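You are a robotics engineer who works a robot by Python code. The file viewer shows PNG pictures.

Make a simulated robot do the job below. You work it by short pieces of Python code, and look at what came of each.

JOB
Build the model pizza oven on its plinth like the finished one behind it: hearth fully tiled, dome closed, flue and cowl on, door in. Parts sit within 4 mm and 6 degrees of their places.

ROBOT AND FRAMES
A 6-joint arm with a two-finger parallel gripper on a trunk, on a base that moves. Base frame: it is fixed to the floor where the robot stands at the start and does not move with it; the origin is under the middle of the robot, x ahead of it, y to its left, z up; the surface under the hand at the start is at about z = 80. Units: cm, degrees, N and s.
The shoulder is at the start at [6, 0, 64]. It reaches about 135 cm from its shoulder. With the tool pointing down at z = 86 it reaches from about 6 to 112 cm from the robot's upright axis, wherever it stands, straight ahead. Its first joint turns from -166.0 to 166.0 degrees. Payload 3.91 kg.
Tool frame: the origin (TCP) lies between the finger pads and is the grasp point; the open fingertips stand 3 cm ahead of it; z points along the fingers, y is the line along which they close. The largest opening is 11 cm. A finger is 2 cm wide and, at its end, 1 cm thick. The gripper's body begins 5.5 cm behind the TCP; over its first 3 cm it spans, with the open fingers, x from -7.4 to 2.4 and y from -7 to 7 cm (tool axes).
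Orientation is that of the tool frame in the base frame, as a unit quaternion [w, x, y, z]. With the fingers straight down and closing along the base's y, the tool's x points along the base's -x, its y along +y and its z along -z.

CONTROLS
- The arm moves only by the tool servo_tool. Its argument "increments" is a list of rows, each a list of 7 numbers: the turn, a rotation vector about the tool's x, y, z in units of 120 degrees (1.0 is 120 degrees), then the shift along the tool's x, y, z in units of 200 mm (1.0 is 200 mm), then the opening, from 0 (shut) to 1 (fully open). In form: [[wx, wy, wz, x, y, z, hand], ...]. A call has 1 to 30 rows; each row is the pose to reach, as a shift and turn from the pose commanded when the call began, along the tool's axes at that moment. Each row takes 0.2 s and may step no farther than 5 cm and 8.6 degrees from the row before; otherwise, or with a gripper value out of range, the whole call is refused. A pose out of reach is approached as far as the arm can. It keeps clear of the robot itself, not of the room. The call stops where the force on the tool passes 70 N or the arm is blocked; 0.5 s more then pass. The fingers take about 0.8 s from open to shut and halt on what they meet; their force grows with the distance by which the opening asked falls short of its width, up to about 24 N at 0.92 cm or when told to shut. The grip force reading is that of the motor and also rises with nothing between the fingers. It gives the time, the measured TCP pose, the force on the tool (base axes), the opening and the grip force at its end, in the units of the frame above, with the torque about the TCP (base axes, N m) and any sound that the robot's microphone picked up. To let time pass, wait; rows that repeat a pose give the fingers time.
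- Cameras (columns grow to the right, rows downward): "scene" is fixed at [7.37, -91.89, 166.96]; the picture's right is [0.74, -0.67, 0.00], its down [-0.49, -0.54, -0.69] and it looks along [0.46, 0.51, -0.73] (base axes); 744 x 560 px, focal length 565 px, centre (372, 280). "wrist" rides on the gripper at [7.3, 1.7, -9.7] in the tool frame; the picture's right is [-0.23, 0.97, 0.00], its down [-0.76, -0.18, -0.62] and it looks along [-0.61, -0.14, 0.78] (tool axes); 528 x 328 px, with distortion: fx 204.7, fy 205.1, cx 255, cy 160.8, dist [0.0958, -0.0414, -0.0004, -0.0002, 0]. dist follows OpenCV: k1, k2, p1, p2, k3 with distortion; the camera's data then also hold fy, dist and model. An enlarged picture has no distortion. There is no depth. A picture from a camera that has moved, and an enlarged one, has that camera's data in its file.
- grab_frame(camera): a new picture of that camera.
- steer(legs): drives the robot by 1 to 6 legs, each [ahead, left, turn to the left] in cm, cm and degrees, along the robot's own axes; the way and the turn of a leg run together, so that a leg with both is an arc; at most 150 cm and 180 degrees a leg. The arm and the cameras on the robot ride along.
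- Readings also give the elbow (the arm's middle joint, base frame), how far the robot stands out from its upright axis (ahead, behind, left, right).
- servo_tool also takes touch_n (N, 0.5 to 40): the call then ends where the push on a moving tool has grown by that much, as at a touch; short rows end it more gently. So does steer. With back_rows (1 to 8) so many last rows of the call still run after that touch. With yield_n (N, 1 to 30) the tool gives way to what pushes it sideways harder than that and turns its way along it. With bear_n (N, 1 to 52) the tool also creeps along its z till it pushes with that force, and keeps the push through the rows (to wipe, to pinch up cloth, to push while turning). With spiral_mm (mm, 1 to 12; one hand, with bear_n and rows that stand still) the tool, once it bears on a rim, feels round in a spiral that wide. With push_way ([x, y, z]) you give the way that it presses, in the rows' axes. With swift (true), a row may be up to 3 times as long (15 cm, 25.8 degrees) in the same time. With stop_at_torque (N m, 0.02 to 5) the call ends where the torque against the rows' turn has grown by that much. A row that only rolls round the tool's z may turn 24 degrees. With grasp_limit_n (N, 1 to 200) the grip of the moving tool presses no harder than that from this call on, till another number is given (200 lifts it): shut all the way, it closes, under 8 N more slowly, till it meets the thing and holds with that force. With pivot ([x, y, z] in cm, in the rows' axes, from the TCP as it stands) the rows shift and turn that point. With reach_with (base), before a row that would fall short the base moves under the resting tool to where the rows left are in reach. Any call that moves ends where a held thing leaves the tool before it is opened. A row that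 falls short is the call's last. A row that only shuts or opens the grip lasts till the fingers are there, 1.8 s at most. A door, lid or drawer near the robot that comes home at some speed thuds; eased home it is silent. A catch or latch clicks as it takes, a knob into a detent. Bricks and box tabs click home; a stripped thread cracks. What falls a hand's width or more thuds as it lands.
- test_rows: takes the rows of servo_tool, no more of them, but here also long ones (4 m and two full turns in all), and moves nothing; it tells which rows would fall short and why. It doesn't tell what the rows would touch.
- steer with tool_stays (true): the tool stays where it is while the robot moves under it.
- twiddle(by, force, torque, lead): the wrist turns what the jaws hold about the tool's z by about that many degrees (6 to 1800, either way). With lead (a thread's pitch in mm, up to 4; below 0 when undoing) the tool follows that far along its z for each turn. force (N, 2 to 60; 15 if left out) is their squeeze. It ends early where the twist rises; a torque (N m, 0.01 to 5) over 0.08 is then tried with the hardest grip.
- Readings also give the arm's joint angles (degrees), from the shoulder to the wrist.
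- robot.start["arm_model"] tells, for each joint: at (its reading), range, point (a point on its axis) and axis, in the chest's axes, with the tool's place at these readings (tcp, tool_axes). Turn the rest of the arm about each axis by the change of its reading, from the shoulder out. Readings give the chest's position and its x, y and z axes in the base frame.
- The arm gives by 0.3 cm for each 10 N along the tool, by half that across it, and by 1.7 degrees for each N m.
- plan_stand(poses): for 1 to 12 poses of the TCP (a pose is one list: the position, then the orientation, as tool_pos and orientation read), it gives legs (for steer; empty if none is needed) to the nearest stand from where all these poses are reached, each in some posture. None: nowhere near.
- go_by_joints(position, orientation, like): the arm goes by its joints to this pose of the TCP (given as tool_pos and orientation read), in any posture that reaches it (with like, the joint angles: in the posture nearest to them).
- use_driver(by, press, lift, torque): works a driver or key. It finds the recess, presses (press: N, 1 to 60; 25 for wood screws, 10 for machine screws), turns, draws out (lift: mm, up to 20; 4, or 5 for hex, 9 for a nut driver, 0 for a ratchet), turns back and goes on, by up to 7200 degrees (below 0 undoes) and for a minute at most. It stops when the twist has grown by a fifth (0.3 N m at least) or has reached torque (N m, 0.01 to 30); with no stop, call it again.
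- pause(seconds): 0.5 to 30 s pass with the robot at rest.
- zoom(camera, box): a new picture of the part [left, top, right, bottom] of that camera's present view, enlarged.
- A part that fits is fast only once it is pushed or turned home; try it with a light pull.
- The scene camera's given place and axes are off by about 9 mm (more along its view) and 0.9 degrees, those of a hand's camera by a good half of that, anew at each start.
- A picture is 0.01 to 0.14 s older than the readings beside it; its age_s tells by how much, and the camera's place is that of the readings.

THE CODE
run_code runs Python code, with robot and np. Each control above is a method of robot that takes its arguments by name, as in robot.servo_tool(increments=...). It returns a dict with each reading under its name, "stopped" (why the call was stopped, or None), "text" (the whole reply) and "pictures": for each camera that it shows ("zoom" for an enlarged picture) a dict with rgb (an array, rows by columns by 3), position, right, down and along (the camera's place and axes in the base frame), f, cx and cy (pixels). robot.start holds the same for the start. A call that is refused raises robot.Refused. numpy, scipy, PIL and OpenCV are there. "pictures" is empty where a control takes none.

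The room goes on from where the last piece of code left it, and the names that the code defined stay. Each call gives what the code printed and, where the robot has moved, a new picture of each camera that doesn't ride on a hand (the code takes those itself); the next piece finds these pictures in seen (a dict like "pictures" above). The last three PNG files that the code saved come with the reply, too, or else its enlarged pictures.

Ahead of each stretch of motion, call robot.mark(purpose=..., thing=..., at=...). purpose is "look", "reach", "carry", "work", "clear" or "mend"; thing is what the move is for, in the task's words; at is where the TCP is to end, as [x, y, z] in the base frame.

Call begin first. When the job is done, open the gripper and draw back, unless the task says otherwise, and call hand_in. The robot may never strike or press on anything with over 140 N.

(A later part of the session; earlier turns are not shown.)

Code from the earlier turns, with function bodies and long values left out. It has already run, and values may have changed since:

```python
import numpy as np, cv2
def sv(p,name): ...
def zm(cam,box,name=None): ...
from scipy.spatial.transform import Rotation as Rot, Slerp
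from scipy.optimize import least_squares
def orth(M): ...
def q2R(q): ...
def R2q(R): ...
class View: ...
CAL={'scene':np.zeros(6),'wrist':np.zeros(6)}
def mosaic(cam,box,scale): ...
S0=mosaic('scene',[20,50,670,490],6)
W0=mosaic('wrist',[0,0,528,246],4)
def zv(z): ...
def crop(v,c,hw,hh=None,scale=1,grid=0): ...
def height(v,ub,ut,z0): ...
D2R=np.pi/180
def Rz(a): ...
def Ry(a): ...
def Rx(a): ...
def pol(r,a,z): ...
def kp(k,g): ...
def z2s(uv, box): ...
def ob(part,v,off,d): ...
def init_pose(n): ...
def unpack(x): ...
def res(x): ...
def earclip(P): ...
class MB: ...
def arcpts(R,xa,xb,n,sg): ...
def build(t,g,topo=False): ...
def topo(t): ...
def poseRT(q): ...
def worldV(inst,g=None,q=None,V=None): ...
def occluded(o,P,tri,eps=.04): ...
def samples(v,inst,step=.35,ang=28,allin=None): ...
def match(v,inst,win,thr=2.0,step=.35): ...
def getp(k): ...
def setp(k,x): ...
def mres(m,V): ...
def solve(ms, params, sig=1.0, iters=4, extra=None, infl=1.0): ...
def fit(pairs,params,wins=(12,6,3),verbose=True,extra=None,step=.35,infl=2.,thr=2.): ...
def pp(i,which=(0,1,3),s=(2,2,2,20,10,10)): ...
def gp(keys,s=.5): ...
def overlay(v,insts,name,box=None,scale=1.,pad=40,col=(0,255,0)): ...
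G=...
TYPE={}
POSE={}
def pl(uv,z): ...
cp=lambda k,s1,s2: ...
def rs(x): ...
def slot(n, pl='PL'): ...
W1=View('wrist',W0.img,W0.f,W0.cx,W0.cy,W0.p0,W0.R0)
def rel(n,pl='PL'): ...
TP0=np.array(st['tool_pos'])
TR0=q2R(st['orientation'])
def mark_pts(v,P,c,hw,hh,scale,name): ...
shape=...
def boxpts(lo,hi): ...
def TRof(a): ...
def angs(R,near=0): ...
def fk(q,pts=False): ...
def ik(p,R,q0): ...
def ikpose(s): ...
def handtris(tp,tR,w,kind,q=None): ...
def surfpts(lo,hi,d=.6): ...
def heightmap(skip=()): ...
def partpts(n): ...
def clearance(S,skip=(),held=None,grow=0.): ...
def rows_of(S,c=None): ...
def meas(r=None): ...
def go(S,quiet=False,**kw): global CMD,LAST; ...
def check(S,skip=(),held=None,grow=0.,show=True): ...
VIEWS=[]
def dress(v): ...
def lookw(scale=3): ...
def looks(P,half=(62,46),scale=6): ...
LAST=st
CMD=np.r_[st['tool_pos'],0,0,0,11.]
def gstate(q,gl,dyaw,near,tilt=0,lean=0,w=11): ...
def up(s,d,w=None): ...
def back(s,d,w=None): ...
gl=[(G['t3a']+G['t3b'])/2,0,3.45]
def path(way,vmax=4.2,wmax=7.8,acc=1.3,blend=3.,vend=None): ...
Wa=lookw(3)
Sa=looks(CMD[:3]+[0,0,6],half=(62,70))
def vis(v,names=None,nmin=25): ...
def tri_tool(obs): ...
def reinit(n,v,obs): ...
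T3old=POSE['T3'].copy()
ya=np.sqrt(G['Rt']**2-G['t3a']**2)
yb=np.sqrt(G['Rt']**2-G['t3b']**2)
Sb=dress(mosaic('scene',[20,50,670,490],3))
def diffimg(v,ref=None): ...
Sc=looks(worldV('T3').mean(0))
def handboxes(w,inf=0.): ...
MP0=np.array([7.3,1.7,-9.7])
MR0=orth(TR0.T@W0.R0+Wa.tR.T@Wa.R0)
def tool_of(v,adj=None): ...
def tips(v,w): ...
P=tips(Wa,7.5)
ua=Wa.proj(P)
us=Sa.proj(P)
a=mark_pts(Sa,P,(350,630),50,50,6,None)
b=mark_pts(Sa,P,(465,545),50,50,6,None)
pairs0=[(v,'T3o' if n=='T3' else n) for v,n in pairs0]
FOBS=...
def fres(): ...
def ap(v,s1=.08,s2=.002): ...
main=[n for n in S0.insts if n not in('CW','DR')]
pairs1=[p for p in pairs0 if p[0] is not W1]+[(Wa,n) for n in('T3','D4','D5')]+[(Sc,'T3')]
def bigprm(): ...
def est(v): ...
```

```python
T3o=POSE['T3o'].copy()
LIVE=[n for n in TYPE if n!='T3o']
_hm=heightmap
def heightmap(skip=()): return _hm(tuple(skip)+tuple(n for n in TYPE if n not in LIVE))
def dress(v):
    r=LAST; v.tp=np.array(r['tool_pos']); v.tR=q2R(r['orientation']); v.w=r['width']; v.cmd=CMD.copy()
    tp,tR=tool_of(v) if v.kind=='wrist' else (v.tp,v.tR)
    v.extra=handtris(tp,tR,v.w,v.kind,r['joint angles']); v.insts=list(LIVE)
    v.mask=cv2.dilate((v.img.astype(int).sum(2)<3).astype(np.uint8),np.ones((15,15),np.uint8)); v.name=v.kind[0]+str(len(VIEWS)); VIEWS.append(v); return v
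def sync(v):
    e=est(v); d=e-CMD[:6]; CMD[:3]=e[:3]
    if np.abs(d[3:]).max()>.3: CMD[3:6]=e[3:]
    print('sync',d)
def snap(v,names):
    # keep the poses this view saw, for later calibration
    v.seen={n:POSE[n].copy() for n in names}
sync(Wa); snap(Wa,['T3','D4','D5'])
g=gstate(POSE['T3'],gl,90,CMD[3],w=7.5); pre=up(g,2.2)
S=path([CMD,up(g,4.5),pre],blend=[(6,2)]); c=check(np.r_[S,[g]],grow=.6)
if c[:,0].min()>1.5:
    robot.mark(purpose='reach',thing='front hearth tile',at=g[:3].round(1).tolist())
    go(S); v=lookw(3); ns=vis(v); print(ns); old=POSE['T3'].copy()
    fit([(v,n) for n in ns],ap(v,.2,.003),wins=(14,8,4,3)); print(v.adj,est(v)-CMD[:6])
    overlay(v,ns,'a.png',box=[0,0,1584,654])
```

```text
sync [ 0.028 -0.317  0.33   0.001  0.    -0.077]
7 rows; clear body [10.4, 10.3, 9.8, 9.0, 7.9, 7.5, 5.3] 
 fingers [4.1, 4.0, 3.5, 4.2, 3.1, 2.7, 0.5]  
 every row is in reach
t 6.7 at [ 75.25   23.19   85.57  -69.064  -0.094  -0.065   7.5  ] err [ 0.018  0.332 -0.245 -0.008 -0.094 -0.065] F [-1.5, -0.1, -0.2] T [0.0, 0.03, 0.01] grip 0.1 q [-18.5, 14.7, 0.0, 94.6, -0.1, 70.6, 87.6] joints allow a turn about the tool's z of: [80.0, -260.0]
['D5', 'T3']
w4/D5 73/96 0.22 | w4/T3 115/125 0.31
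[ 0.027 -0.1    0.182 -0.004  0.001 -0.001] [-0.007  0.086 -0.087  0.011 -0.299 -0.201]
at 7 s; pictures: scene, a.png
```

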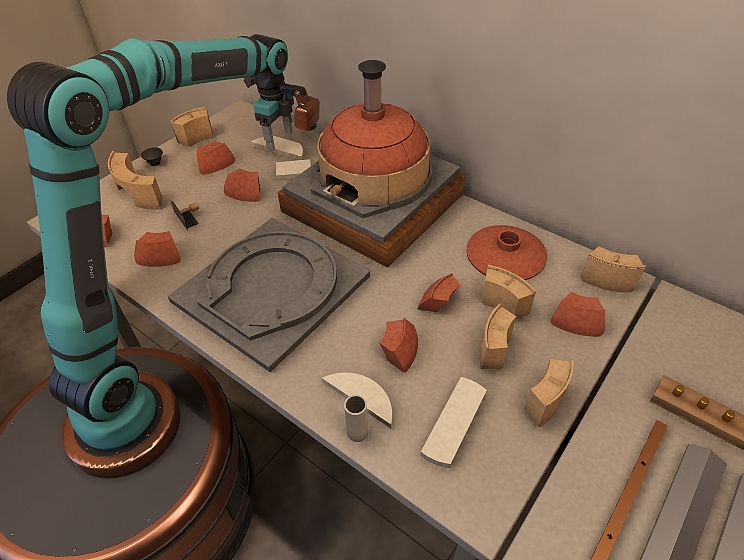

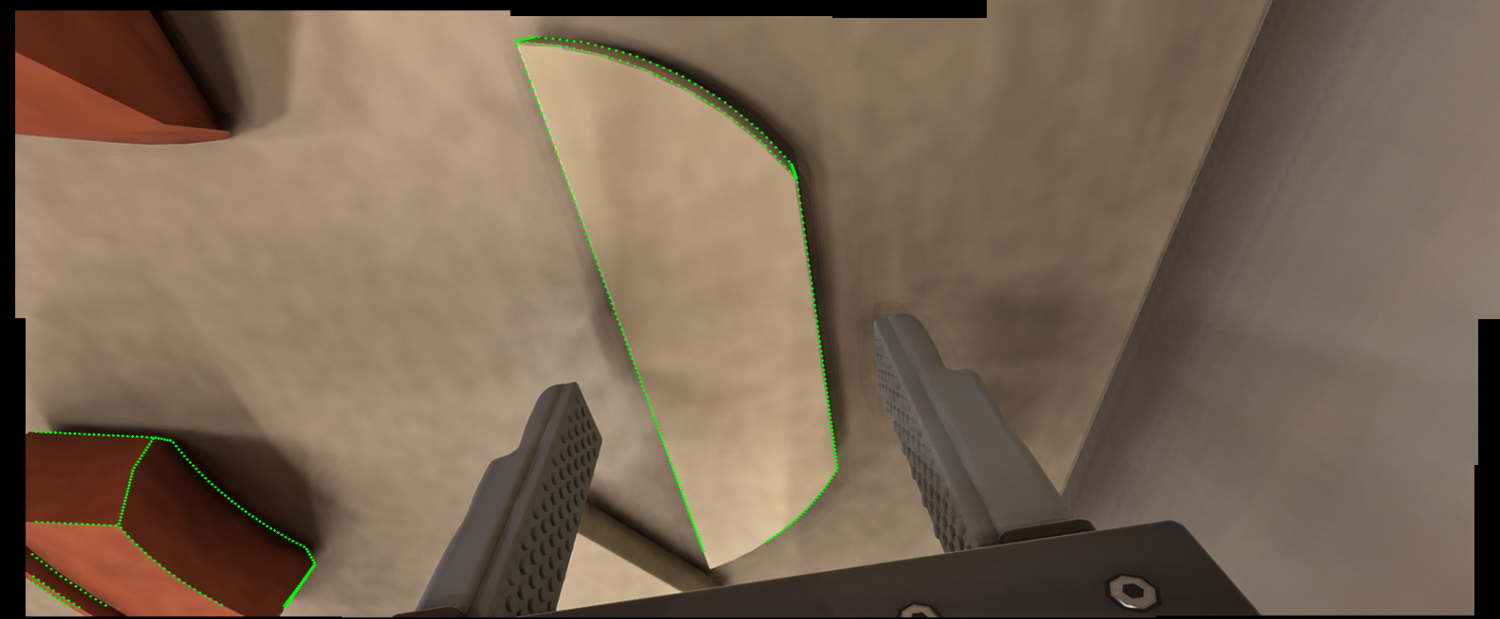

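```python
snap(v,ns); CALV=[(Wa,['T3','D4','D5']),(v,ns)]
CMD[:3]=(est(v)[:3]+CMD[:3])/2
def descend_grip(g,**kw):
    S=path([CMD,g],vmax=2,acc=.8); c=g.copy(); c[6]=0
    return go(np.r_[S,[c]],**kw)
r=descend_grip(g)
v=lookw(3)
def freepose(n,s=(.3,.3,.2,3,2,2)): return pp(n,range(6),s)
def setadj(v,s):   # take the hand to be at state s
    a0=np.zeros(6); p,R=tool_of(v,a0); v.adj[3:]=Rot.from_matrix(TRof(s[3:6])@R.T).as_rotvec(); v.adj[:3]=0; v.adj[:3]=s[:3]-tool_of(v)[0]
    v.extra=handtris(*tool_of(v),v.w,'wrist')
setadj(v,CMD); ns=vis(v); print(ns)
fit([(v,n) for n in ns],freepose('T3')+[(('a',v,i),None,.05 if i<3 else .002) for i in range(6)],wins=(14,8,4,3)); print(POSE['T3'],est(v)-CMD[:6])
def inhand(n,v):
    tp,tR=tool_of(v); R,p=poseRT(POSE[n]); return (n,tR.T@R,tR.T@(p+[0,0,G['zt']]-tp))
HELD=inhand('T3',v); print(HELD)
overlay(v,ns,'a.png',box=[0,0,1584,654])
```

```text
t 8.8 at [ 75.22   23.32   83.52  -68.97   -0.254  -0.035   5.01 ] err [-0.012  0.462 -0.095  0.086 -0.254 -0.035] F [-0.2, 0.7, 0.0] T [0.02, -0.02, 0.0] grip 24.2 q [-18.6, 15.2, 0.0, 96.0, -0.2, 68.7, 87.7] joints allow a turn about the tool's z of: [80.0, -260.0]
['D5', 'T3']
w5/D5 39/48 0.13 | w5/T3 77/98 0.16
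[  70.849   21.13     0.115 -159.14    -0.651    1.185] [-0.121  0.023  0.067 -0.142 -0.177 -0.004]
('T3', array([[-0.001, -1.   ,  0.003],
       [-1.   ,  0.001,  0.02 ],
       [-0.02 , -0.003, -1.   ]]), array([-0.122, -4.595,  3.417]))
at 9 s; pictures: scene, a.png
```

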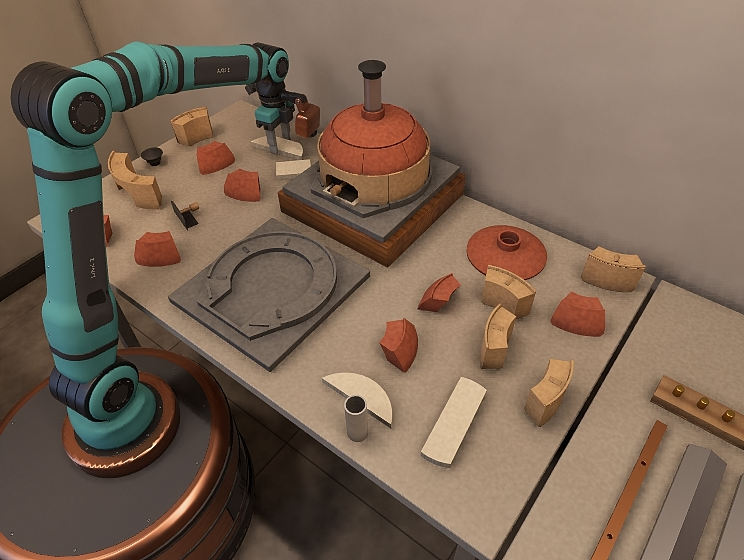

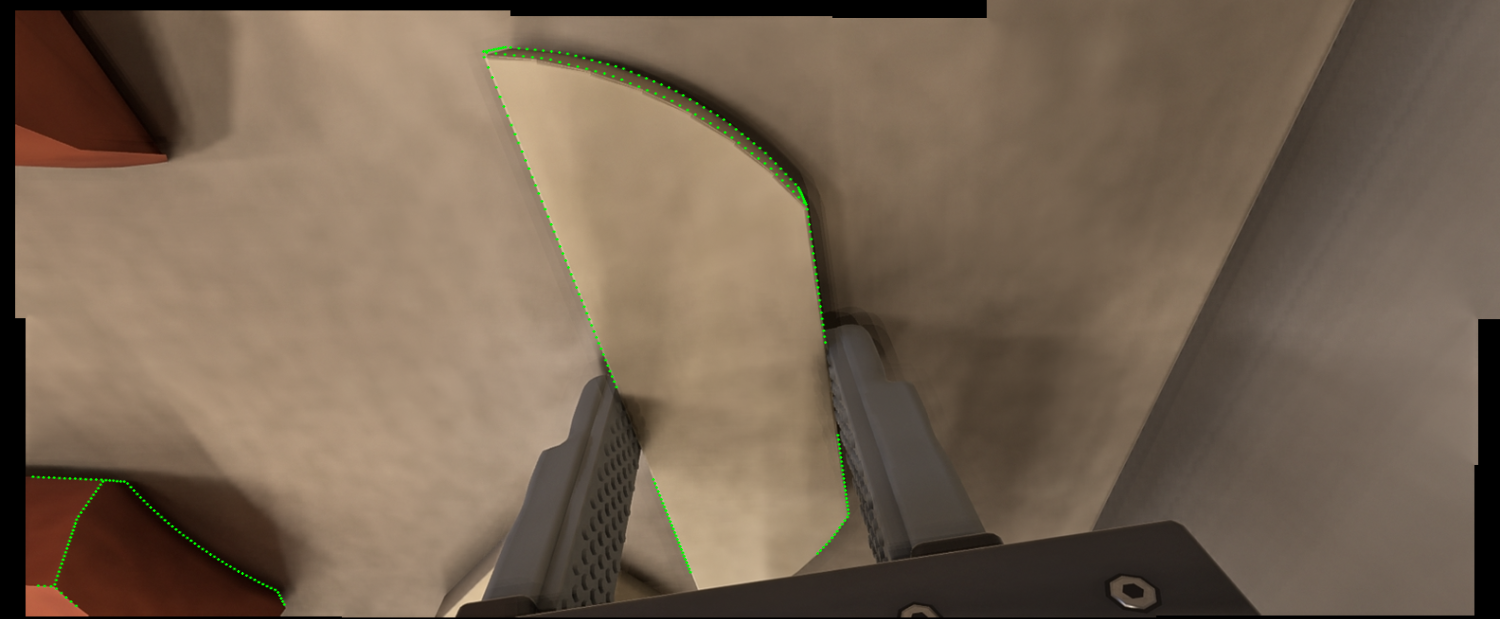

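```python
POSE['T3'][[2,4,5]]=0
fit([(v,n) for n in ns],freepose('T3',(.3,.3,.02,3,.1,.1))+[(('a',v,i),None,.05 if i<3 else .002) for i in range(6)],wins=(4,3)); HELD=inhand('T3',v); print(HELD)
def target(sl,dx=0,dy=0,dz=0):
    q=slot(sl); q[:3]+=Rz(q[3])@[dx,dy,dz]; return q
def hand_for(q,held,near,w=0):
    R,p=poseRT(q); tR=R@held[1].T; tp=p+[0,0,G['zt']]-tR@held[2]
    return np.r_[tp,angs(tR,near),w]
pl=hand_for(target('t3',-.04),HELD,100); print(pl,ikpose(pl))
pre=up(pl,2.6)
w1=up(CMD,10); w2=np.r_[56,6,96,(CMD[3]+pl[3])/2,0,0,0]; w3=up(pl,9)
S=path([CMD,w1,w2,w3,pre],blend=[(7,8),(12,12),(8,4)])
c=check(S,skip=['T3'],held=HELD,grow=1.)
```

```text
w5/D5 39/48 0.09 | w5/T3 96/98 0.22
('T3', array([[ 0.   , -1.   , -0.002],
       [-1.   , -0.   , -0.003],
       [ 0.003,  0.002, -1.   ]]), array([-0.139, -4.575,  3.519]))
[ 39.683 -18.549  85.661 100.509  -0.176  -0.093   0.   ] (array([  28.916,  -18.393,    0.   ,  129.724,    0.2  ,   68.595, -129.499]), np.float64(3.2899522163207037e-14))
28 rows; clear body [6.1, 8.2, 11.6, 14.9, 15.7, 15.9, 15.3, 15.2, 15.4, 15.6, 15.8, 14.9, 13.0, 13.1, 13.1, 12.9, 12.8, 12.7, 16.5, 16.4, 14.5, 14.4, 14.3, 13.8, 12.1, 9.8, 8.3, 7.6] 
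 fingers [1.3, 3.4, 6.8, 10.1, 10.9, 9.6, 9.8, 10.0, 10.3, 7.5, 7.3, 7.5, 8.0, 12.6, 12.6, 12.4, 10.5, 8.6, 8.4, 8.3, 8.3, 9.9, 9.7, 9.3, 7.6, 5.2, 3.7, 3.1] 
 held [0.8, 2.9, 6.3, 8.0, 8.9, 9.1, 9.3, 6.6, 6.4, 6.6, 6.8, 7.0, 7.1, 7.2, 7.6, 8.3, 8.2, 8.1, 7.9, 7.8, 7.7, 7.6, 7.5, 7.1, 5.4, 3.0, 1.5, 0.9] 
 every row is in reach
at 9 s; pictures: scene
```

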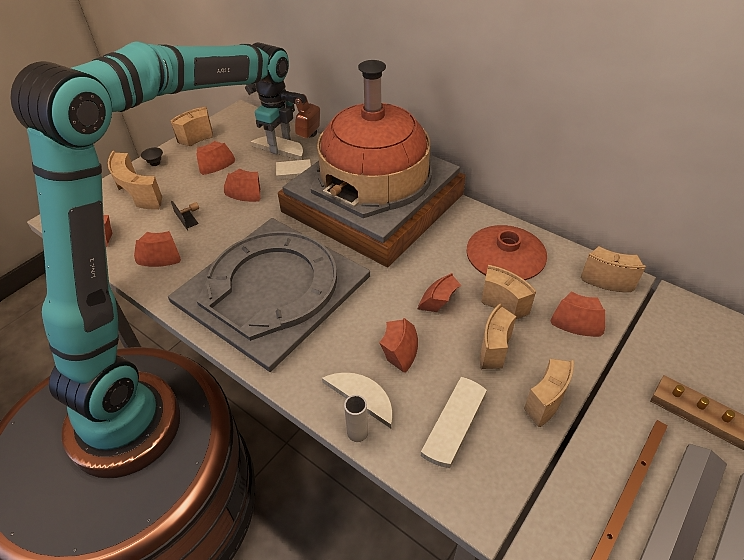

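```python
robot.mark(purpose='carry',thing='front hearth tile',at=pl[:3].round(1).tolist())
r=go(S)
def put_held(held,s):
    tR=TRof(s[3:6]); R=tR@held[1]; p=s[:3]+tR@held[2]-[0,0,G['zt']]
    yaw=np.degrees(np.arctan2(R[1,0]-R[0,1],R[0,0]+R[1,1])); rv=Rot.from_matrix(R@Rz(yaw).T).as_rotvec()/D2R
    POSE[held[0]]=np.r_[p,yaw,rv[:2]]
put_held(HELD,CMD)
v=lookw(3); s=looks(POSE['PL'][:3]+[-2,0,84],half=(80,62)); setadj(v,CMD); ns=vis(v); print(ns)
overlay(v,ns,'a.png',box=[0,0,1584,654]); overlay(s,['PL','T3'],'b.png',box=[0,0,*s.img.shape[1::-1]])
```

```text
t 15.6 at [ 39.66  -18.26   87.95  100.462   0.088   0.073   5.01 ] err [-0.023  0.289 -0.311 -0.047  0.264  0.167] F [0.1, 0.3, -2.9] T [-0.01, -0.01, -0.01] grip 23.5 q [28.5, -19.3, 0.0, 127.7, -0.1, 71.6, -128.9] joints allow a turn about the tool's z of: [300.0, -40.0]
['PL', 'T3']
at 16 s; pictures: scene, a.png, b.png
```

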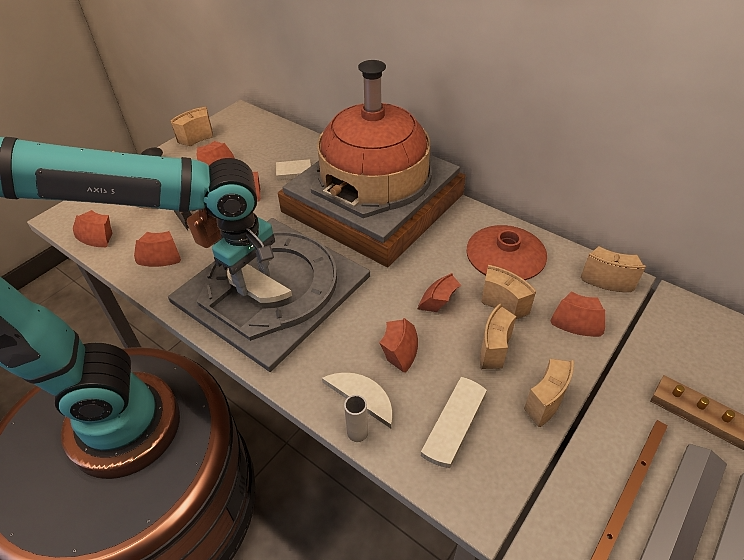

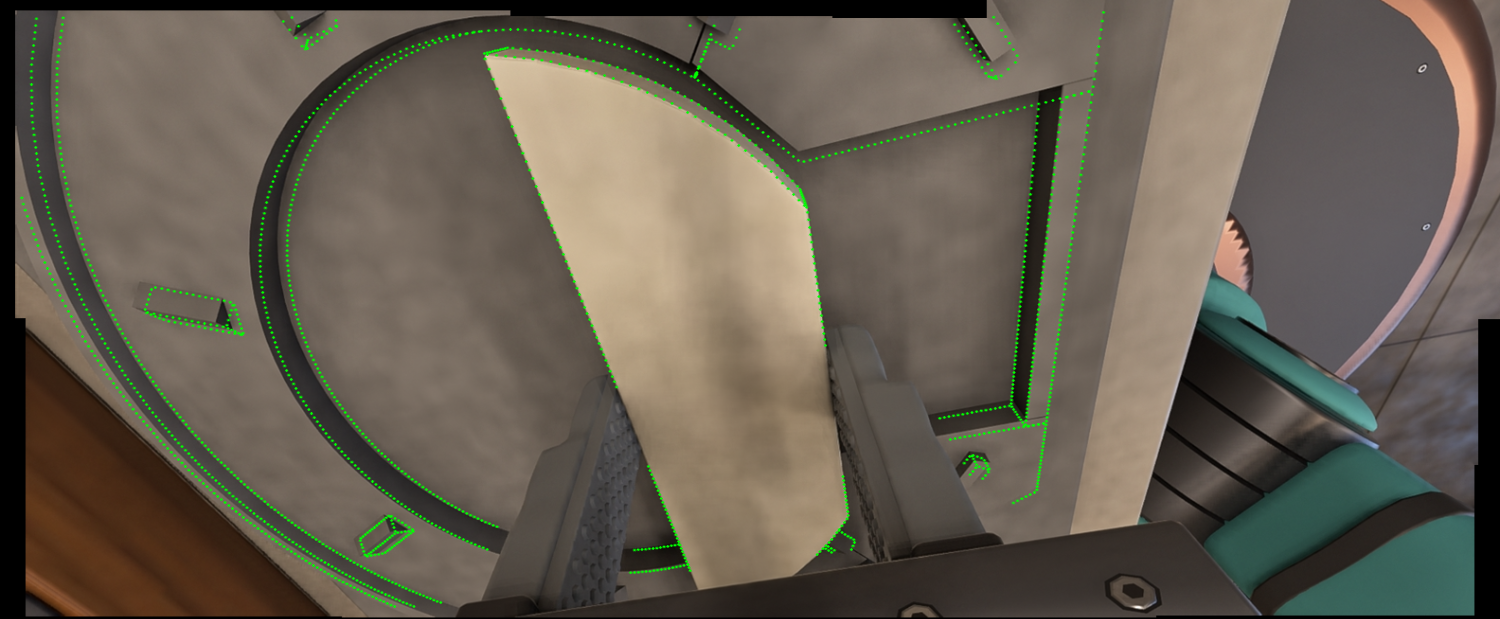

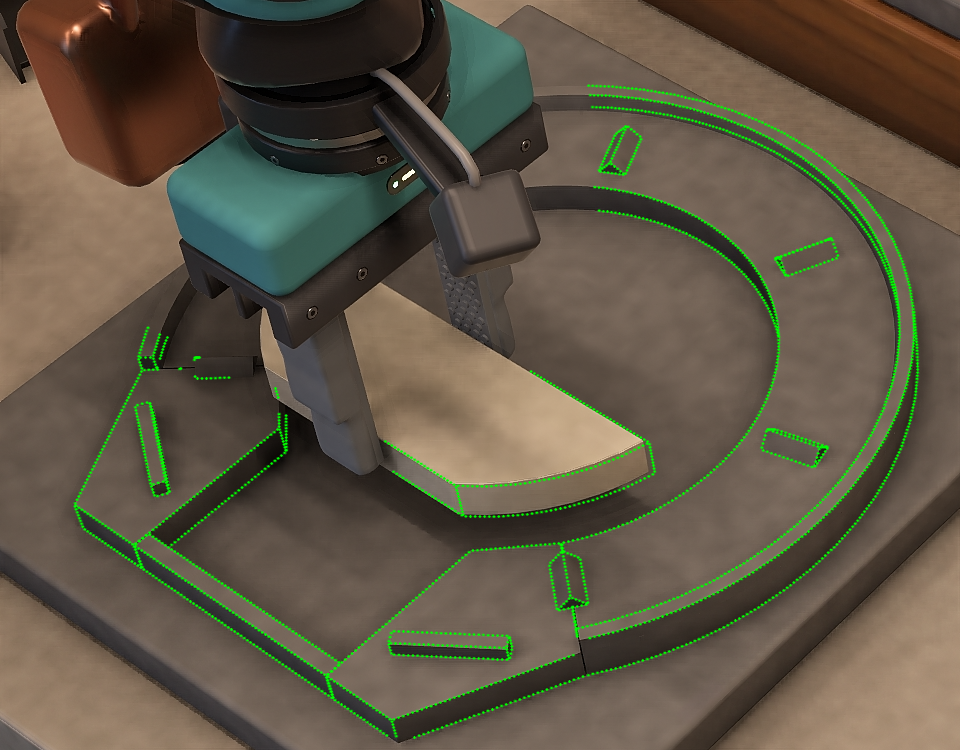

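```python
fit([(v,'PL')],[(('a',v,i),None,.4 if i<3 else .004) for i in range(6)],wins=(24,14,8,4,3)); print(v.adj,est(v)-CMD[:6])
v.extra=handtris(*tool_of(v),v.w,'wrist')
put_held(HELD,est(v))
fit([(v,'T3'),(s,'T3')],freepose('T3'),wins=(6,4,3)); print(rel('T3'),inhand('T3',v))
# global refit, with frozen copies of parts that have moved since
def freeze(v,n,new):
    TYPE[new]=TYPE[n]; POSE[new]=v.seen[n].copy(); v.insts=[new if k==n else k for k in v.insts]
Sc.seen={'T3':Wa.seen['T3']}; Wb=CALV[1][0]; Wc=v; Sd=s
for x in(Wa,Wb,Sc): freeze(x,'T3','T3a')
pairs1=[(a,'T3a' if n=='T3' else n) for a,n in pairs1]+[(Wb,'T3a'),(Wb,'D5'),(Wc,'PL'),(Wc,'T3'),(Sd,'T3'),(Sd,'PL')]
WV=[W0,Wa,Wb,Wc]
for _ in range(2): ms=fit(pairs1,bigprm()+pp('T3a')+freepose('T3')+sum([ap(x,.12,.002) for x in WV],[]),wins=(5,3,3),extra=fres,verbose=_==1)
print(CAL,fres()); print({k:round(float(G[k]),2) for k in (shape+' fz fx fy').split()}); print(POSE['PL'],solve.sd[('g','zt')])
for x in WV: print(x.adj,est(x))
print(rel('T3'),inhand('T3',v),CMD)
overlay(v,ns,'a.png',box=[0,0,1584,654])
```

```text
w6/PL 414/490 0.13
[ 0.003  0.082  0.13  -0.001  0.003 -0.001] [-0.015  0.264 -0.073 -0.084  0.453  0.121]
w6/T3 93/94 0.23 | s7/T3 76/80 0.14
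[-0.033  0.262  4.498  0.004  0.036  0.041] ('T3', array([[-0.001, -1.   ,  0.001],
       [-1.   ,  0.001,  0.004],
       [-0.004, -0.001, -1.   ]]), array([-0.152, -4.576,  3.503]))
S0/AR 372/387 0.14 | S0/D1 167/187 0.10 | S0/D2 161/163 0.13 | S0/D3 129/130 0.08 | S0/D4 123/129 0.14 | S0/D5 143/156 0.11 | S0/D6 149/157 0.08 | S0/D7 124/130 0.06 | S0/PL 1063/1188 0.10 | S0/T1 134/136 0.18 | S0/T2 166/191 0.24 | S0/T3o 132/133 0.31 | S0/T4 87/87 0.17 | S0/W1 204/232 0.35 | S0/W2 239/257 0.18 | S0/W3 244/253 0.26 | S0/W4 201/202 0.23 | S0/W5 296/298 0.30 | S0/FL 129/131 0.11 | S0/CAP 327/328 0.10 | W0/PL 328/392 0.11 | W0/D1 129/130 0.10 | W0/D2 148/177 0.20 | W0/D5 98/104 0.18 | W0/T4 114/115 0.23 | W0/T3o 84/94 0.39 | W0/W1 231/235 0.31 | W0/W2 200/201 0.26 | W0/T2 43/52 0.48 | W0/CAP 150/150 0.13 | S1/mPL 408/458 0.20 | w0/T3a 119/125 0.31 | w0/D4 118/128 0.17 | w0/D5 45/57 0.26 | s3/T3a 166/169 0.29 | w4/T3a 124/126 0.14 | w4/D5 72/95 0.21 | w6/PL 436/516 0.12 | w6/T3 97/97 0.15 | s7/T3 76/80 0.14 | s7/PL 783/862 0.11
{'scene': array([-0.062, -0.313, -0.373, -0.005, -0.02 ,  0.009]), 'wrist': array([-0.106, -0.125, -0.56 ,  0.005,  0.001, -0.003])} [-0.256 -1.182 -0.178  1.099  0.671  0.797 -0.592 -2.59   0.294 -1.044  0.428 -1.384 -0.205  1.333  0.481 -0.489  0.791  1.204 -1.311  0.644  0.261  0.082 -0.352 -0.322
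  0.535 -0.548]
{'zt': 80.07, 'ri': 8.6, 'ro': 12.45, 'hw': 6.96, 'aw': 25.51, 'aa': 51.25, 'hl': 0.5, 'rl': 12.09, 'ch': 0.61, 'cw': 0.61, 'wrw': 0.51, 'wrh': 0.52, 'wr0': 9.35, 'wr1': 11.33, 'dri': 7.87, 'dro': 11.73, 'dmo': 11.17, 'dmi': 7.09, 'dz1': 2.18, 'dso': 9.49, 'dto': 9.23, 'dtl': 8.98, 'dti': 5.69, 'hd': 4.47, 'hdl': 0.41, 'ad': 25.68, 'Rt': 8.34, 'ht': 1.49, 't1x': 3.26, 't2a': 3.09, 't2b': -1.98, 't3a': -2.04, 't3b': -7.11, 'thx': 2.83, 'thy': 4.42, 'hs': 1.99, 'pz': 3.18, 'pr': 8.58, 'pki': 12.77, 'pko': 13.27, 'hk': 0.6, 'pxa': -7.35, 'pya': 4.54, 'pxf': -13.76, 'pxi': -13.14, 'pyb': 7.48, 'kbl': 1.89, 'kb0': 12.52, 'kb1': 13.03, 'kba': 146.65, 'rw': 0.5, 'rh': 0.51, 'rib0': 9.37, 'rib1': 11.37, 'cR': 8.68, 'ce': 0.48, 'cco': 2.5, 'cz0': 2.79, 'cz1': 4.58, 'cci': 2.04, 'cs': 2.67, 'chole': 1.65, 'fi': 1.54, 'fo': 1.8, 'fh': 9.0, 'fz': 3.0, 'fx': 0.98, 'fy': 0.07}
[ 44.203 -17.589   0.     10.55    0.      0.   ] 0.06905021852228183
[ 0.025 -0.002 -0.116  0.001 -0.001  0.   ] [ 57.288 -15.663 108.588  -0.03    0.075   0.037]
[-0.029  0.04  -0.055  0.001  0.003  0.001] [ 76.006  31.005  88.764 -73.483  -0.016  -0.074]
[ 0.018 -0.093  0.119 -0.002  0.001 -0.   ] [ 75.217  22.971  85.65  -69.019  -0.27   -0.09 ]
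[-0.011  0.055  0.033 -0.001  0.002 -0.001] [ 39.659 -18.313  88.09  100.453   0.233   0.044]
[-0.049  0.264  4.473 -0.041 -0.08   0.241] ('T3', array([[-0.001, -1.   ,  0.   ],
       [-1.   ,  0.001, -0.   ],
       [ 0.   , -0.   , -1.   ]]), array([-0.154, -4.565,  3.526])) [ 39.683 -18.549  88.261 100.509  -0.176  -0.093   0.   ]
at 16 s; pictures: a.png
```

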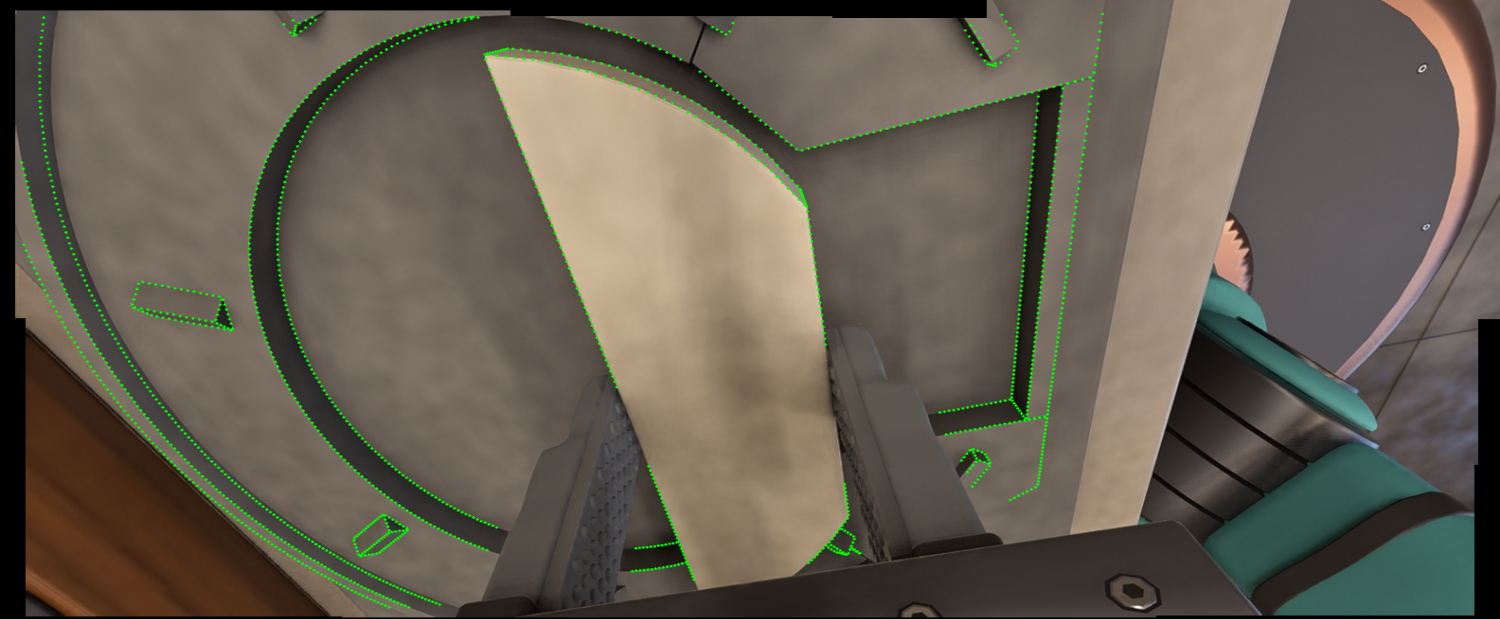

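```python
CMD[:6]=est(v); HELD=inhand('T3',v)
def lower(pl,dz=-.03,touch=8,via=None,**kw):
    h=CMD[2]-pl[2]; way=[CMD]+(via if via is not None else [up(pl,h*.68)])+[up(pl,dz)]
    S=path(way,vmax=.5,acc=.3,blend=.25,vend=.08)
    return go(S,touch_n=touch,**kw)
def look_held(n,refs=('PL',),wins=(14,8,4,3),pic=True,scene=True,s=(.3,.3,.2,3,2,2)):
    global HELD
    put_held(HELD,CMD); v=lookw(3); setadj(v,CMD)
    ns=[k for k in vis(v) if k!=n and (k in refs or k in DONE)]
    fit([(v,k) for k in ns],[(('a',v,i),None,.3 if i<3 else .004) for i in range(6)],wins=(20,)+wins)
    v.extra=handtris(*tool_of(v),v.w,'wrist'); put_held(HELD,est(v)); prs=[(v,n)]
    if scene: sc=looks(worldV(n).mean(0),half=(62,46)); prs.append((sc,n))
    else: sc=None
    fit(prs,freepose(n,s),wins=wins); h2=inhand(n,v)
    print('hand est-cmd',est(v)-CMD[:6],'slip',h2[2]-HELD[2],Rot.from_matrix(h2[1]@HELD[1].T).as_rotvec()/D2R); print(n,'in oven frame',rel(n))
    HELD=h2; CMD[:6]=est(v)
    if pic:
        overlay(v,ns+[n],'a.png',box=[0,0,1584,654],scale=.8)
        if scene: overlay(sc,[n],'b.png',box=[0,0,*sc.img.shape[1::-1]])
    return v,sc
DONE=[]
pl=hand_for(target('t3',-.04),HELD,CMD[3]); print(pl)
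r=lower(pl)
v,s=look_held('T3')
```

```text
[ 39.701 -18.579  85.589 100.494  -0.019   0.009   0.   ]
t 17.8 at [ 39.74  -18.61   85.57  100.549  -0.279  -0.381   5.01 ] err [ 0.039 -0.031  0.011  0.055 -0.261 -0.39 ] F [-0.4, 0.5, -2.1] T [-0.01, 0.0, 0.0] grip 24.0 q [29.0, -18.4, 0.0, 129.7, 0.5, 68.7, -129.7] joints allow a turn about the tool's z of: [300.0, -40.0]
w8/PL 368/404 0.16
w8/T3 92/94 0.14 | s9/T3 53/54 0.11
hand est-cmd [ 0.027 -0.017  0.131 -0.035 -0.091 -0.275] slip [ 0.    -0.001  0.005] [-0.04  -0.007 -0.012]
T3 in oven frame [-0.01  -0.007  2.096 -0.022  0.287  0.001]
at 18 s; pictures: scene, a.png, b.png
```

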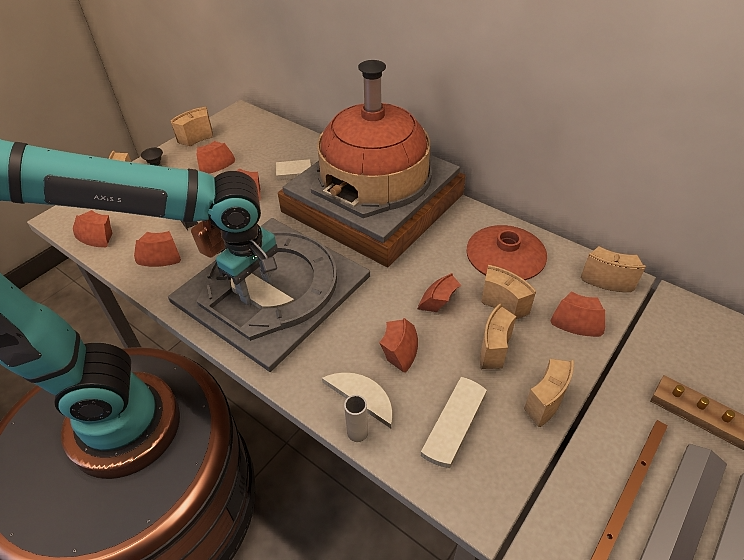

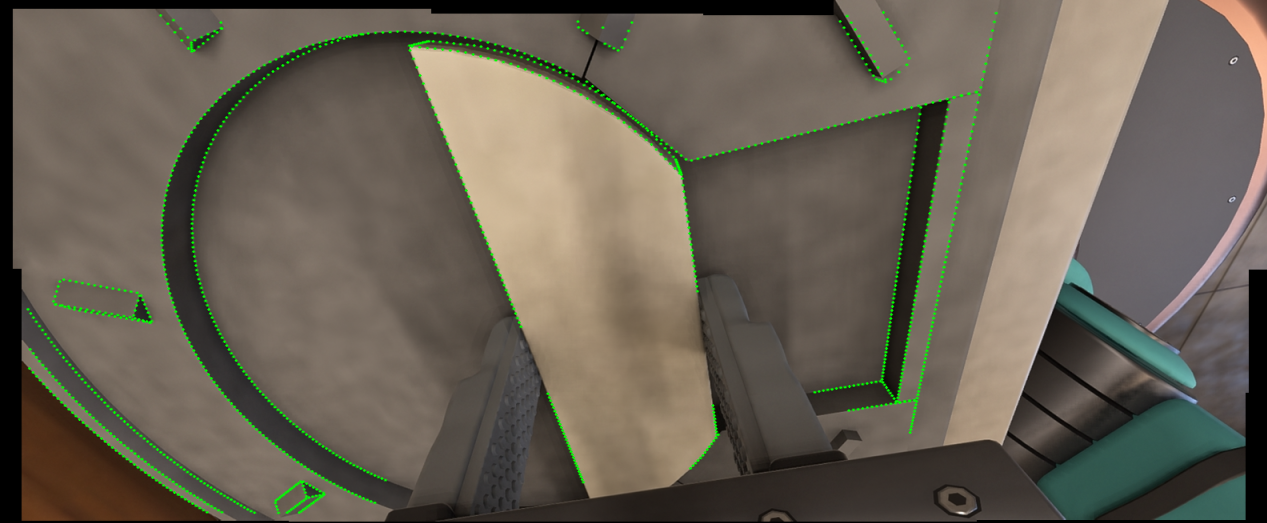

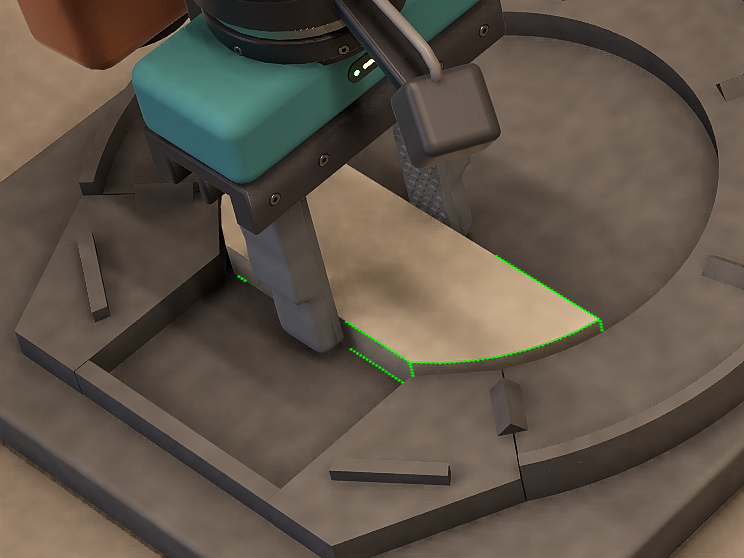

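```python
def handboxes(w,inf=0.):
    B=[((-2.4,-5.7,-8.5),(2.4,5.7,-5.5)),((-2.4,-5.5,-11),(2.4,5.5,-8.5)),((-12,-3.8,-15),(-6.5,3.8,-3.3)),((6,0,-13),(10.5,3.6,-8.5)),((-7.4,-4.5,-25),(4.5,4.5,-11))]
    Fg=[]
    for s in(1,-1):
        for z0,z1,t,hx in((1.2,3,1.0,1.0),(-3.5,1.2,1.5,1.05),(-7,-3.5,1.8,1.25)):
            ys=sorted([s*w/2,s*(w/2+t)]); Fg.append(((-hx,ys[0],z0),(hx,ys[1],z1)))
    return [(np.array(a)-inf,np.array(b)+inf) for a,b in B+Fg]
def settle(n,z): POSE[n][2]=z; POSE[n][4:]=0
settle('T3',G['hs']); DONE.append('T3')
gl=[(G['t1x']+G['Rt'])/2,.4,G['ht']-.6+3]
g=gstate(POSE['T1'],gl,90,CMD[3],w=7.); pre=up(g,2.0)
o=CMD.copy(); o[6]=6.6
S=path([o,up(o,8),up(g,10),pre],blend=[(5,10),(8,6)])
c=check(np.r_[[o],S,[g]],grow=.2)
```

```text
16 rows; clear body [5.2, 5.9, 7.9, 10.9, 12.8, 13.5, 13.6, 13.3, 13.3, 15.0, 15.8, 6.6, 4.3, 2.9, 2.4, 0.4] 
 fingers [0.6, 1.4, 3.3, 6.3, 6.7, 6.9, 7.0, 10.8, 10.8, 9.2, 9.5, 7.1, 4.8, 3.4, 2.9, 0.9]  
 every row is in reach
at 18 s; pictures: scene
```

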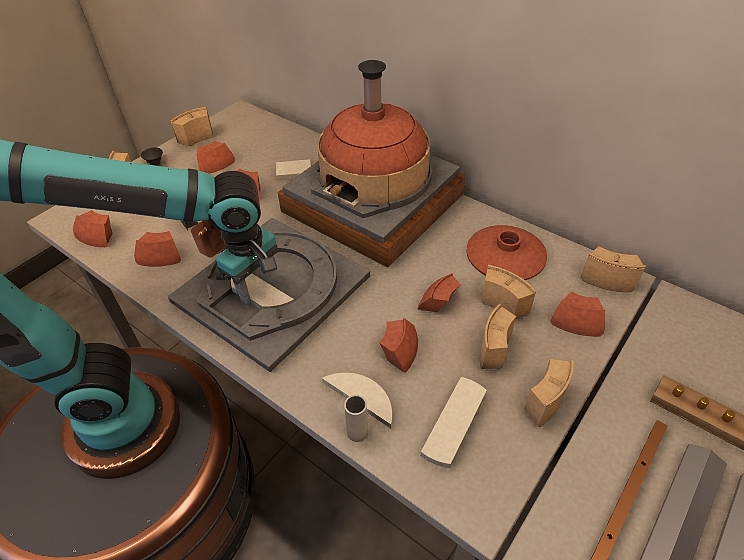

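```python
def release_and_reach(o,S,thing,nxt,g):
    robot.mark(purpose='clear',thing=thing,at=o[:3].round(1).tolist())
    r=go([o],quiet=True)
    if r['stopped']: return r
    robot.mark(purpose='reach',thing=nxt,at=g[:3].round(1).tolist())
    return go(S)
def look_pick(n,wins=(20,14,8,4,3),pic=True):
    # where the part lies now (scene camera), then where the hand is (hand camera)
    sc=looks(worldV(n).mean(0)); old=POSE[n].copy()
    v=lookw(3); setadj(v,CMD); ns=[k for k in vis(v) if k[0]!='m']
    fit([(v,k) for k in ns],[(('a',v,i),None,.25 if i<3 else .003) for i in range(6)],wins=wins)
    v.extra=handtris(*tool_of(v),v.w,'wrist')
    fit([(v,k) for k in ns]+[(sc,n)],[(('a',v,i),None,.1 if i<3 else .002) for i in range(6)]+pp(n,(0,1,3) if TYPE[n] not in('cap','flue','cowl') else (0,1),(.1,.1,.1,1)),wins=(5,3),verbose=False)
    print('hand est-cmd',est(v)-CMD[:6],'part moved',POSE[n]-old); CMD[:6]=est(v)
    if pic: overlay(v,ns,'a.png',box=[0,0,1584,654],scale=.8); overlay(sc,[k for k in vis(sc,[n],5)] or vis(sc),'b.png',box=[0,0,*sc.img.shape[1::-1]])
    return v,sc
def verify(ns,name='c.png',half=(80,62),zc=84):
    sc=looks(POSE['PL'][:3]+[-1,0,zc],half=half); ns=vis(sc,ns,20)
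    if ns:
        fit([(sc,n) for n in ns],sum([pp(n,(0,1,2,3),(.3,.3,.03,3)) for n in ns],[]),wins=(8,4,3))
        for n in ns: print(n,rel(n)[:4])
        if name: overlay(sc,ns,name,box=[0,0,*sc.img.shape[1::-1]])
    return sc
r=release_and_reach(o,S,'front hearth tile','back hearth tile',g)
v,s=look_pick('T1'); verify(['T3']);
```

```text
t 21.7 at [ 40.87  -49.46   86.03  100.712  -0.058   0.25    6.96 ] err [ 0.06   0.05   0.066  0.187 -0.058  0.25 ] F [0.1, 1.2, -0.3] T [0.02, 0.0, 0.0] grip 0.1 q [54.9, 3.0, 0.0, 109.1, 0.0, 67.4, -155.6] joints allow a turn about the tool's z of: [320.0, -10.0]
w11/D1 55/66 0.27 | w11/D2 154/163 0.28 | w11/T1 86/97 0.94 | w11/FL 124/129 0.40
hand est-cmd [ 0.126  0.012  0.124  0.184 -0.014  0.478] part moved [-0.012 -0.028  0.     0.068  0.     0.   ]
at 22 s; pictures: scene, a.png, b.png
```

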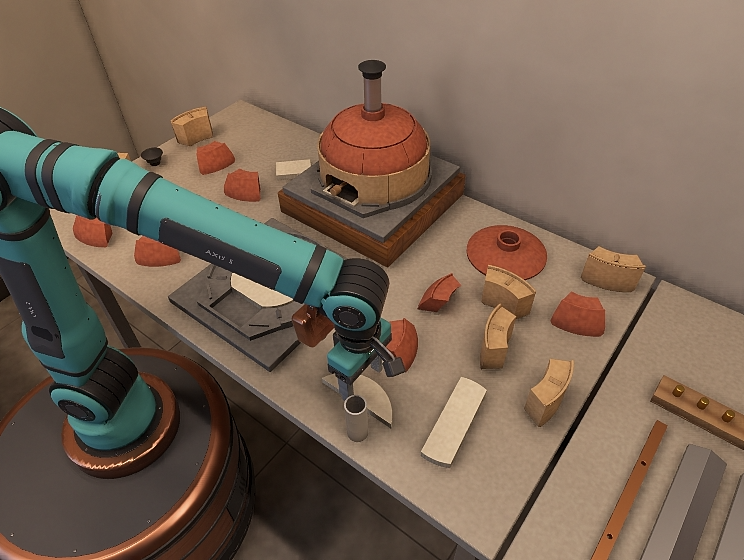

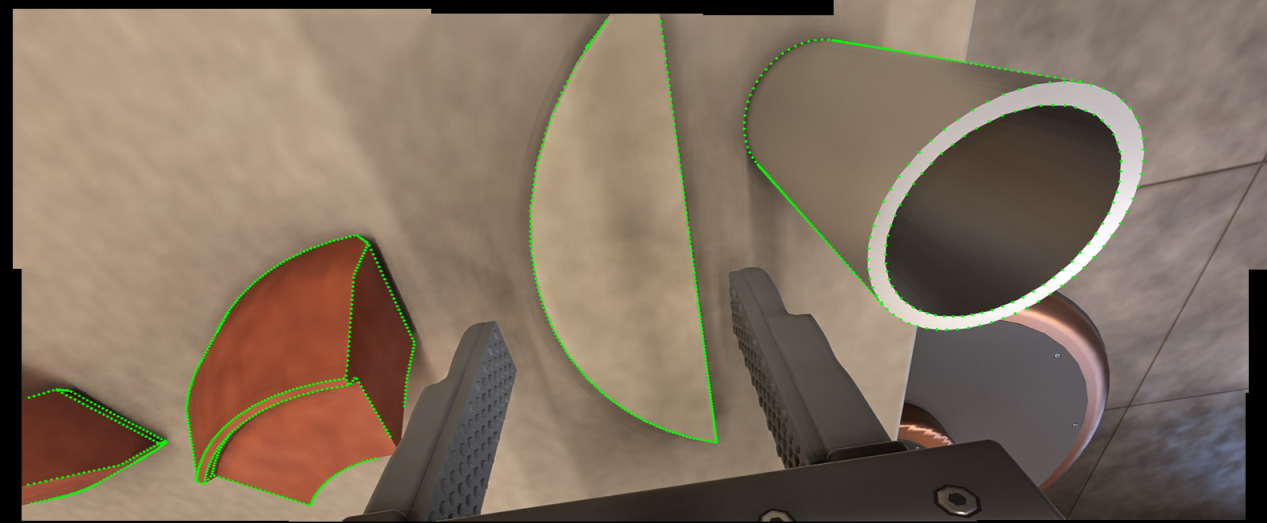

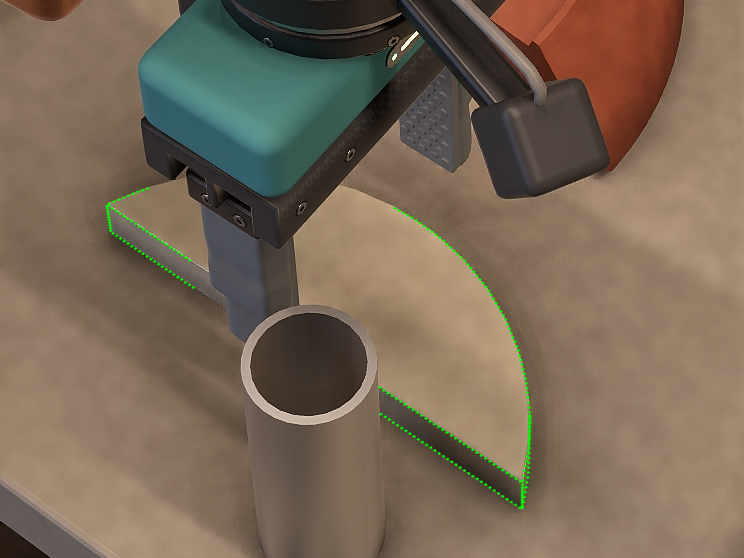

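```python
def look_grip(n,pic=True,s=(.3,.3,.03,3,.15,.15)):
    global HELD
    v=lookw(3); setadj(v,CMD); ns=[k for k in vis(v) if k[0]!='m']; old=POSE[n].copy()
    fit([(v,k) for k in ns],freepose(n,s)+[(('a',v,i),None,.06 if i<3 else .003) for i in range(6)],wins=(14,8,4,3))
    HELD=inhand(n,v); print('hand est-cmd',est(v)-CMD[:6],'part moved',POSE[n]-old,'origin in hand',HELD[2])
    if pic: overlay(v,ns,'a.png',box=[0,0,1584,654],scale=.8)
    return v
g=gstate(POSE['T1'],gl,90,CMD[3],w=7.)
r=descend_grip(g)
v=look_grip('T1')
pl=hand_for(target('t1',.06),HELD,100); print(pl)
S=path([CMD,up(CMD,9),up(pl,7.5),up(pl,2.4)],blend=[(5,10),(8,4)])
c=check(S,skip=['T1'],held=HELD,grow=.3)
```

```text
t 23.7 at [ 40.78  -49.47   83.83  100.711  -0.207  -0.469   5.05 ] err [-0.017  0.061 -0.134  0.119 -0.207 -0.469] F [0.3, 0.1, 1.7] T [0.05, -0.01, 0.02] grip 23.7 q [55.1, 3.8, 0.0, 110.6, 0.4, 65.7, -156.0] joints allow a turn about the tool's z of: [320.0, -10.0]
w13/D1 31/38 0.36 | w13/D2 129/133 0.28 | w13/T1 74/74 0.22 | w13/FL 109/115 0.33
hand est-cmd [-0.048  0.017 -0.112  0.071 -0.066 -0.304] part moved [-0.029 -0.031  0.044  0.006  0.099 -0.091] origin in hand [0.464 5.791 3.726]
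[ 49.874 -16.069  85.788 100.615   0.041  -0.224   0.   ]
15 rows; clear body [1.1, 3.0, 6.0, 15.3, 12.4, 12.5, 12.6, 12.9, 12.9, 13.3, 12.5, 11.3, 9.5, 8.2, 7.7] 
 fingers [1.6, 3.5, 6.5, 9.0, 9.8, 10.0, 10.0, 6.3, 6.4, 8.1, 7.8, 6.7, 5.0, 3.6, 3.1] 
 held [0.9, 2.7, 5.7, 8.2, 9.1, 7.3, 5.5, 5.6, 5.6, 5.6, 5.4, 4.8, 3.1, 1.7, 1.2] 
 every row is in reach
at 24 s; pictures: scene, a.png
```

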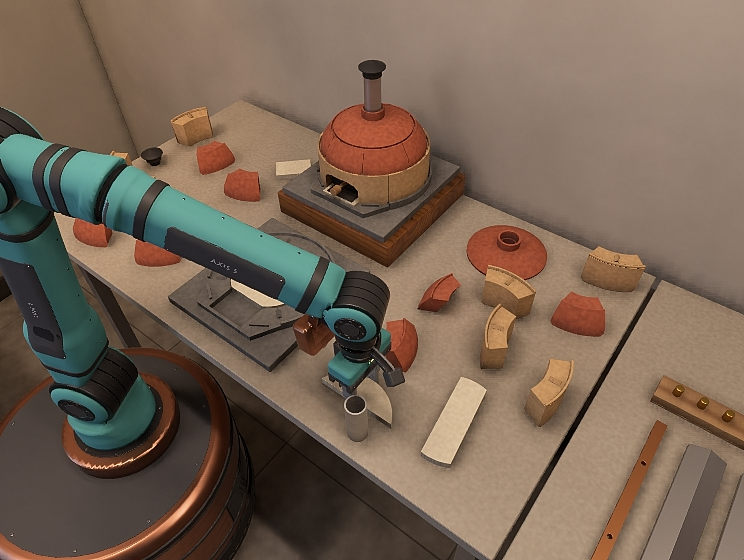

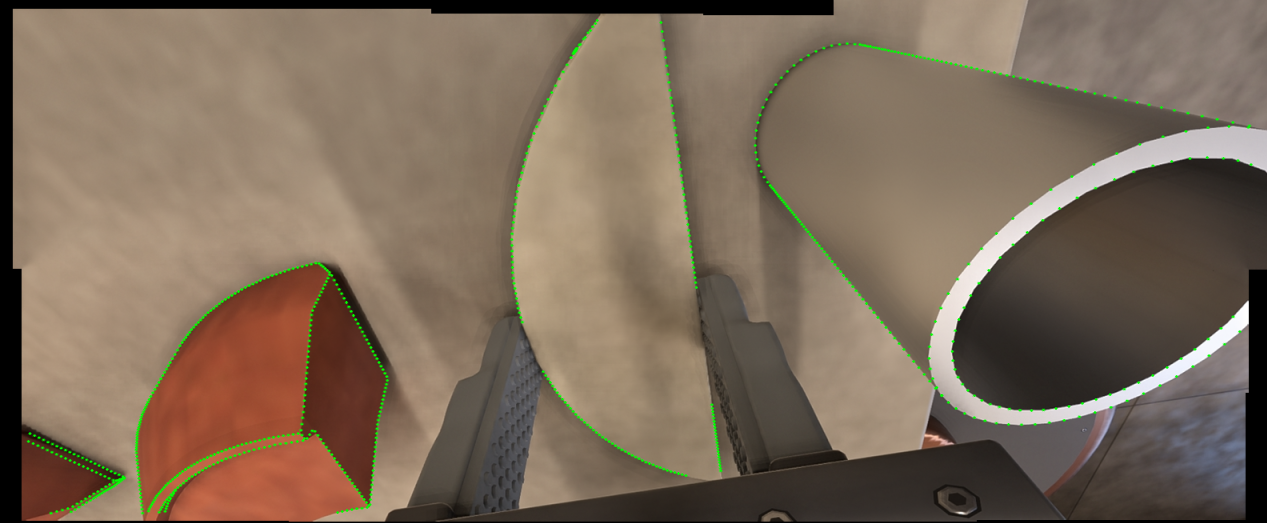

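```python
robot.mark(purpose='carry',thing='back hearth tile',at=pl[:3].round(1).tolist())
r=go(S)
v,s=look_held('T1')
fit([(s,'T3')],pp('T3'),wins=(6,3)); print(rel('T3'))
```

```text
t 27.2 at [ 50.    -15.94   88.38  100.71   -0.295  -0.542   5.05 ] err [ 0.126  0.129  0.192  0.095 -0.336 -0.318] F [-0.2, 0.1, -1.8] T [-0.02, 0.0, -0.04] grip 23.4 q [20.2, -10.9, 0.0, 120.5, 0.6, 70.2, -121.1] joints allow a turn about the tool's z of: [290.0, -50.0]
w14/PL 253/327 0.20 | w14/T3 108/117 0.22
w14/T1 70/72 0.19 | s15/T1 120/120 0.18
hand est-cmd [ 0.029  0.051  0.256  0.056 -0.069 -0.219] slip [0.008 0.003 0.   ] [0.258 0.02  0.016]
T1 in oven frame [ 0.099  0.046  4.639  0.038  0.256 -0.284]
s15/T3 67/67 0.07
[ 0.015  0.048  1.992 -0.062  0.     0.   ]
at 27 s; pictures: scene, a.png, b.png
```

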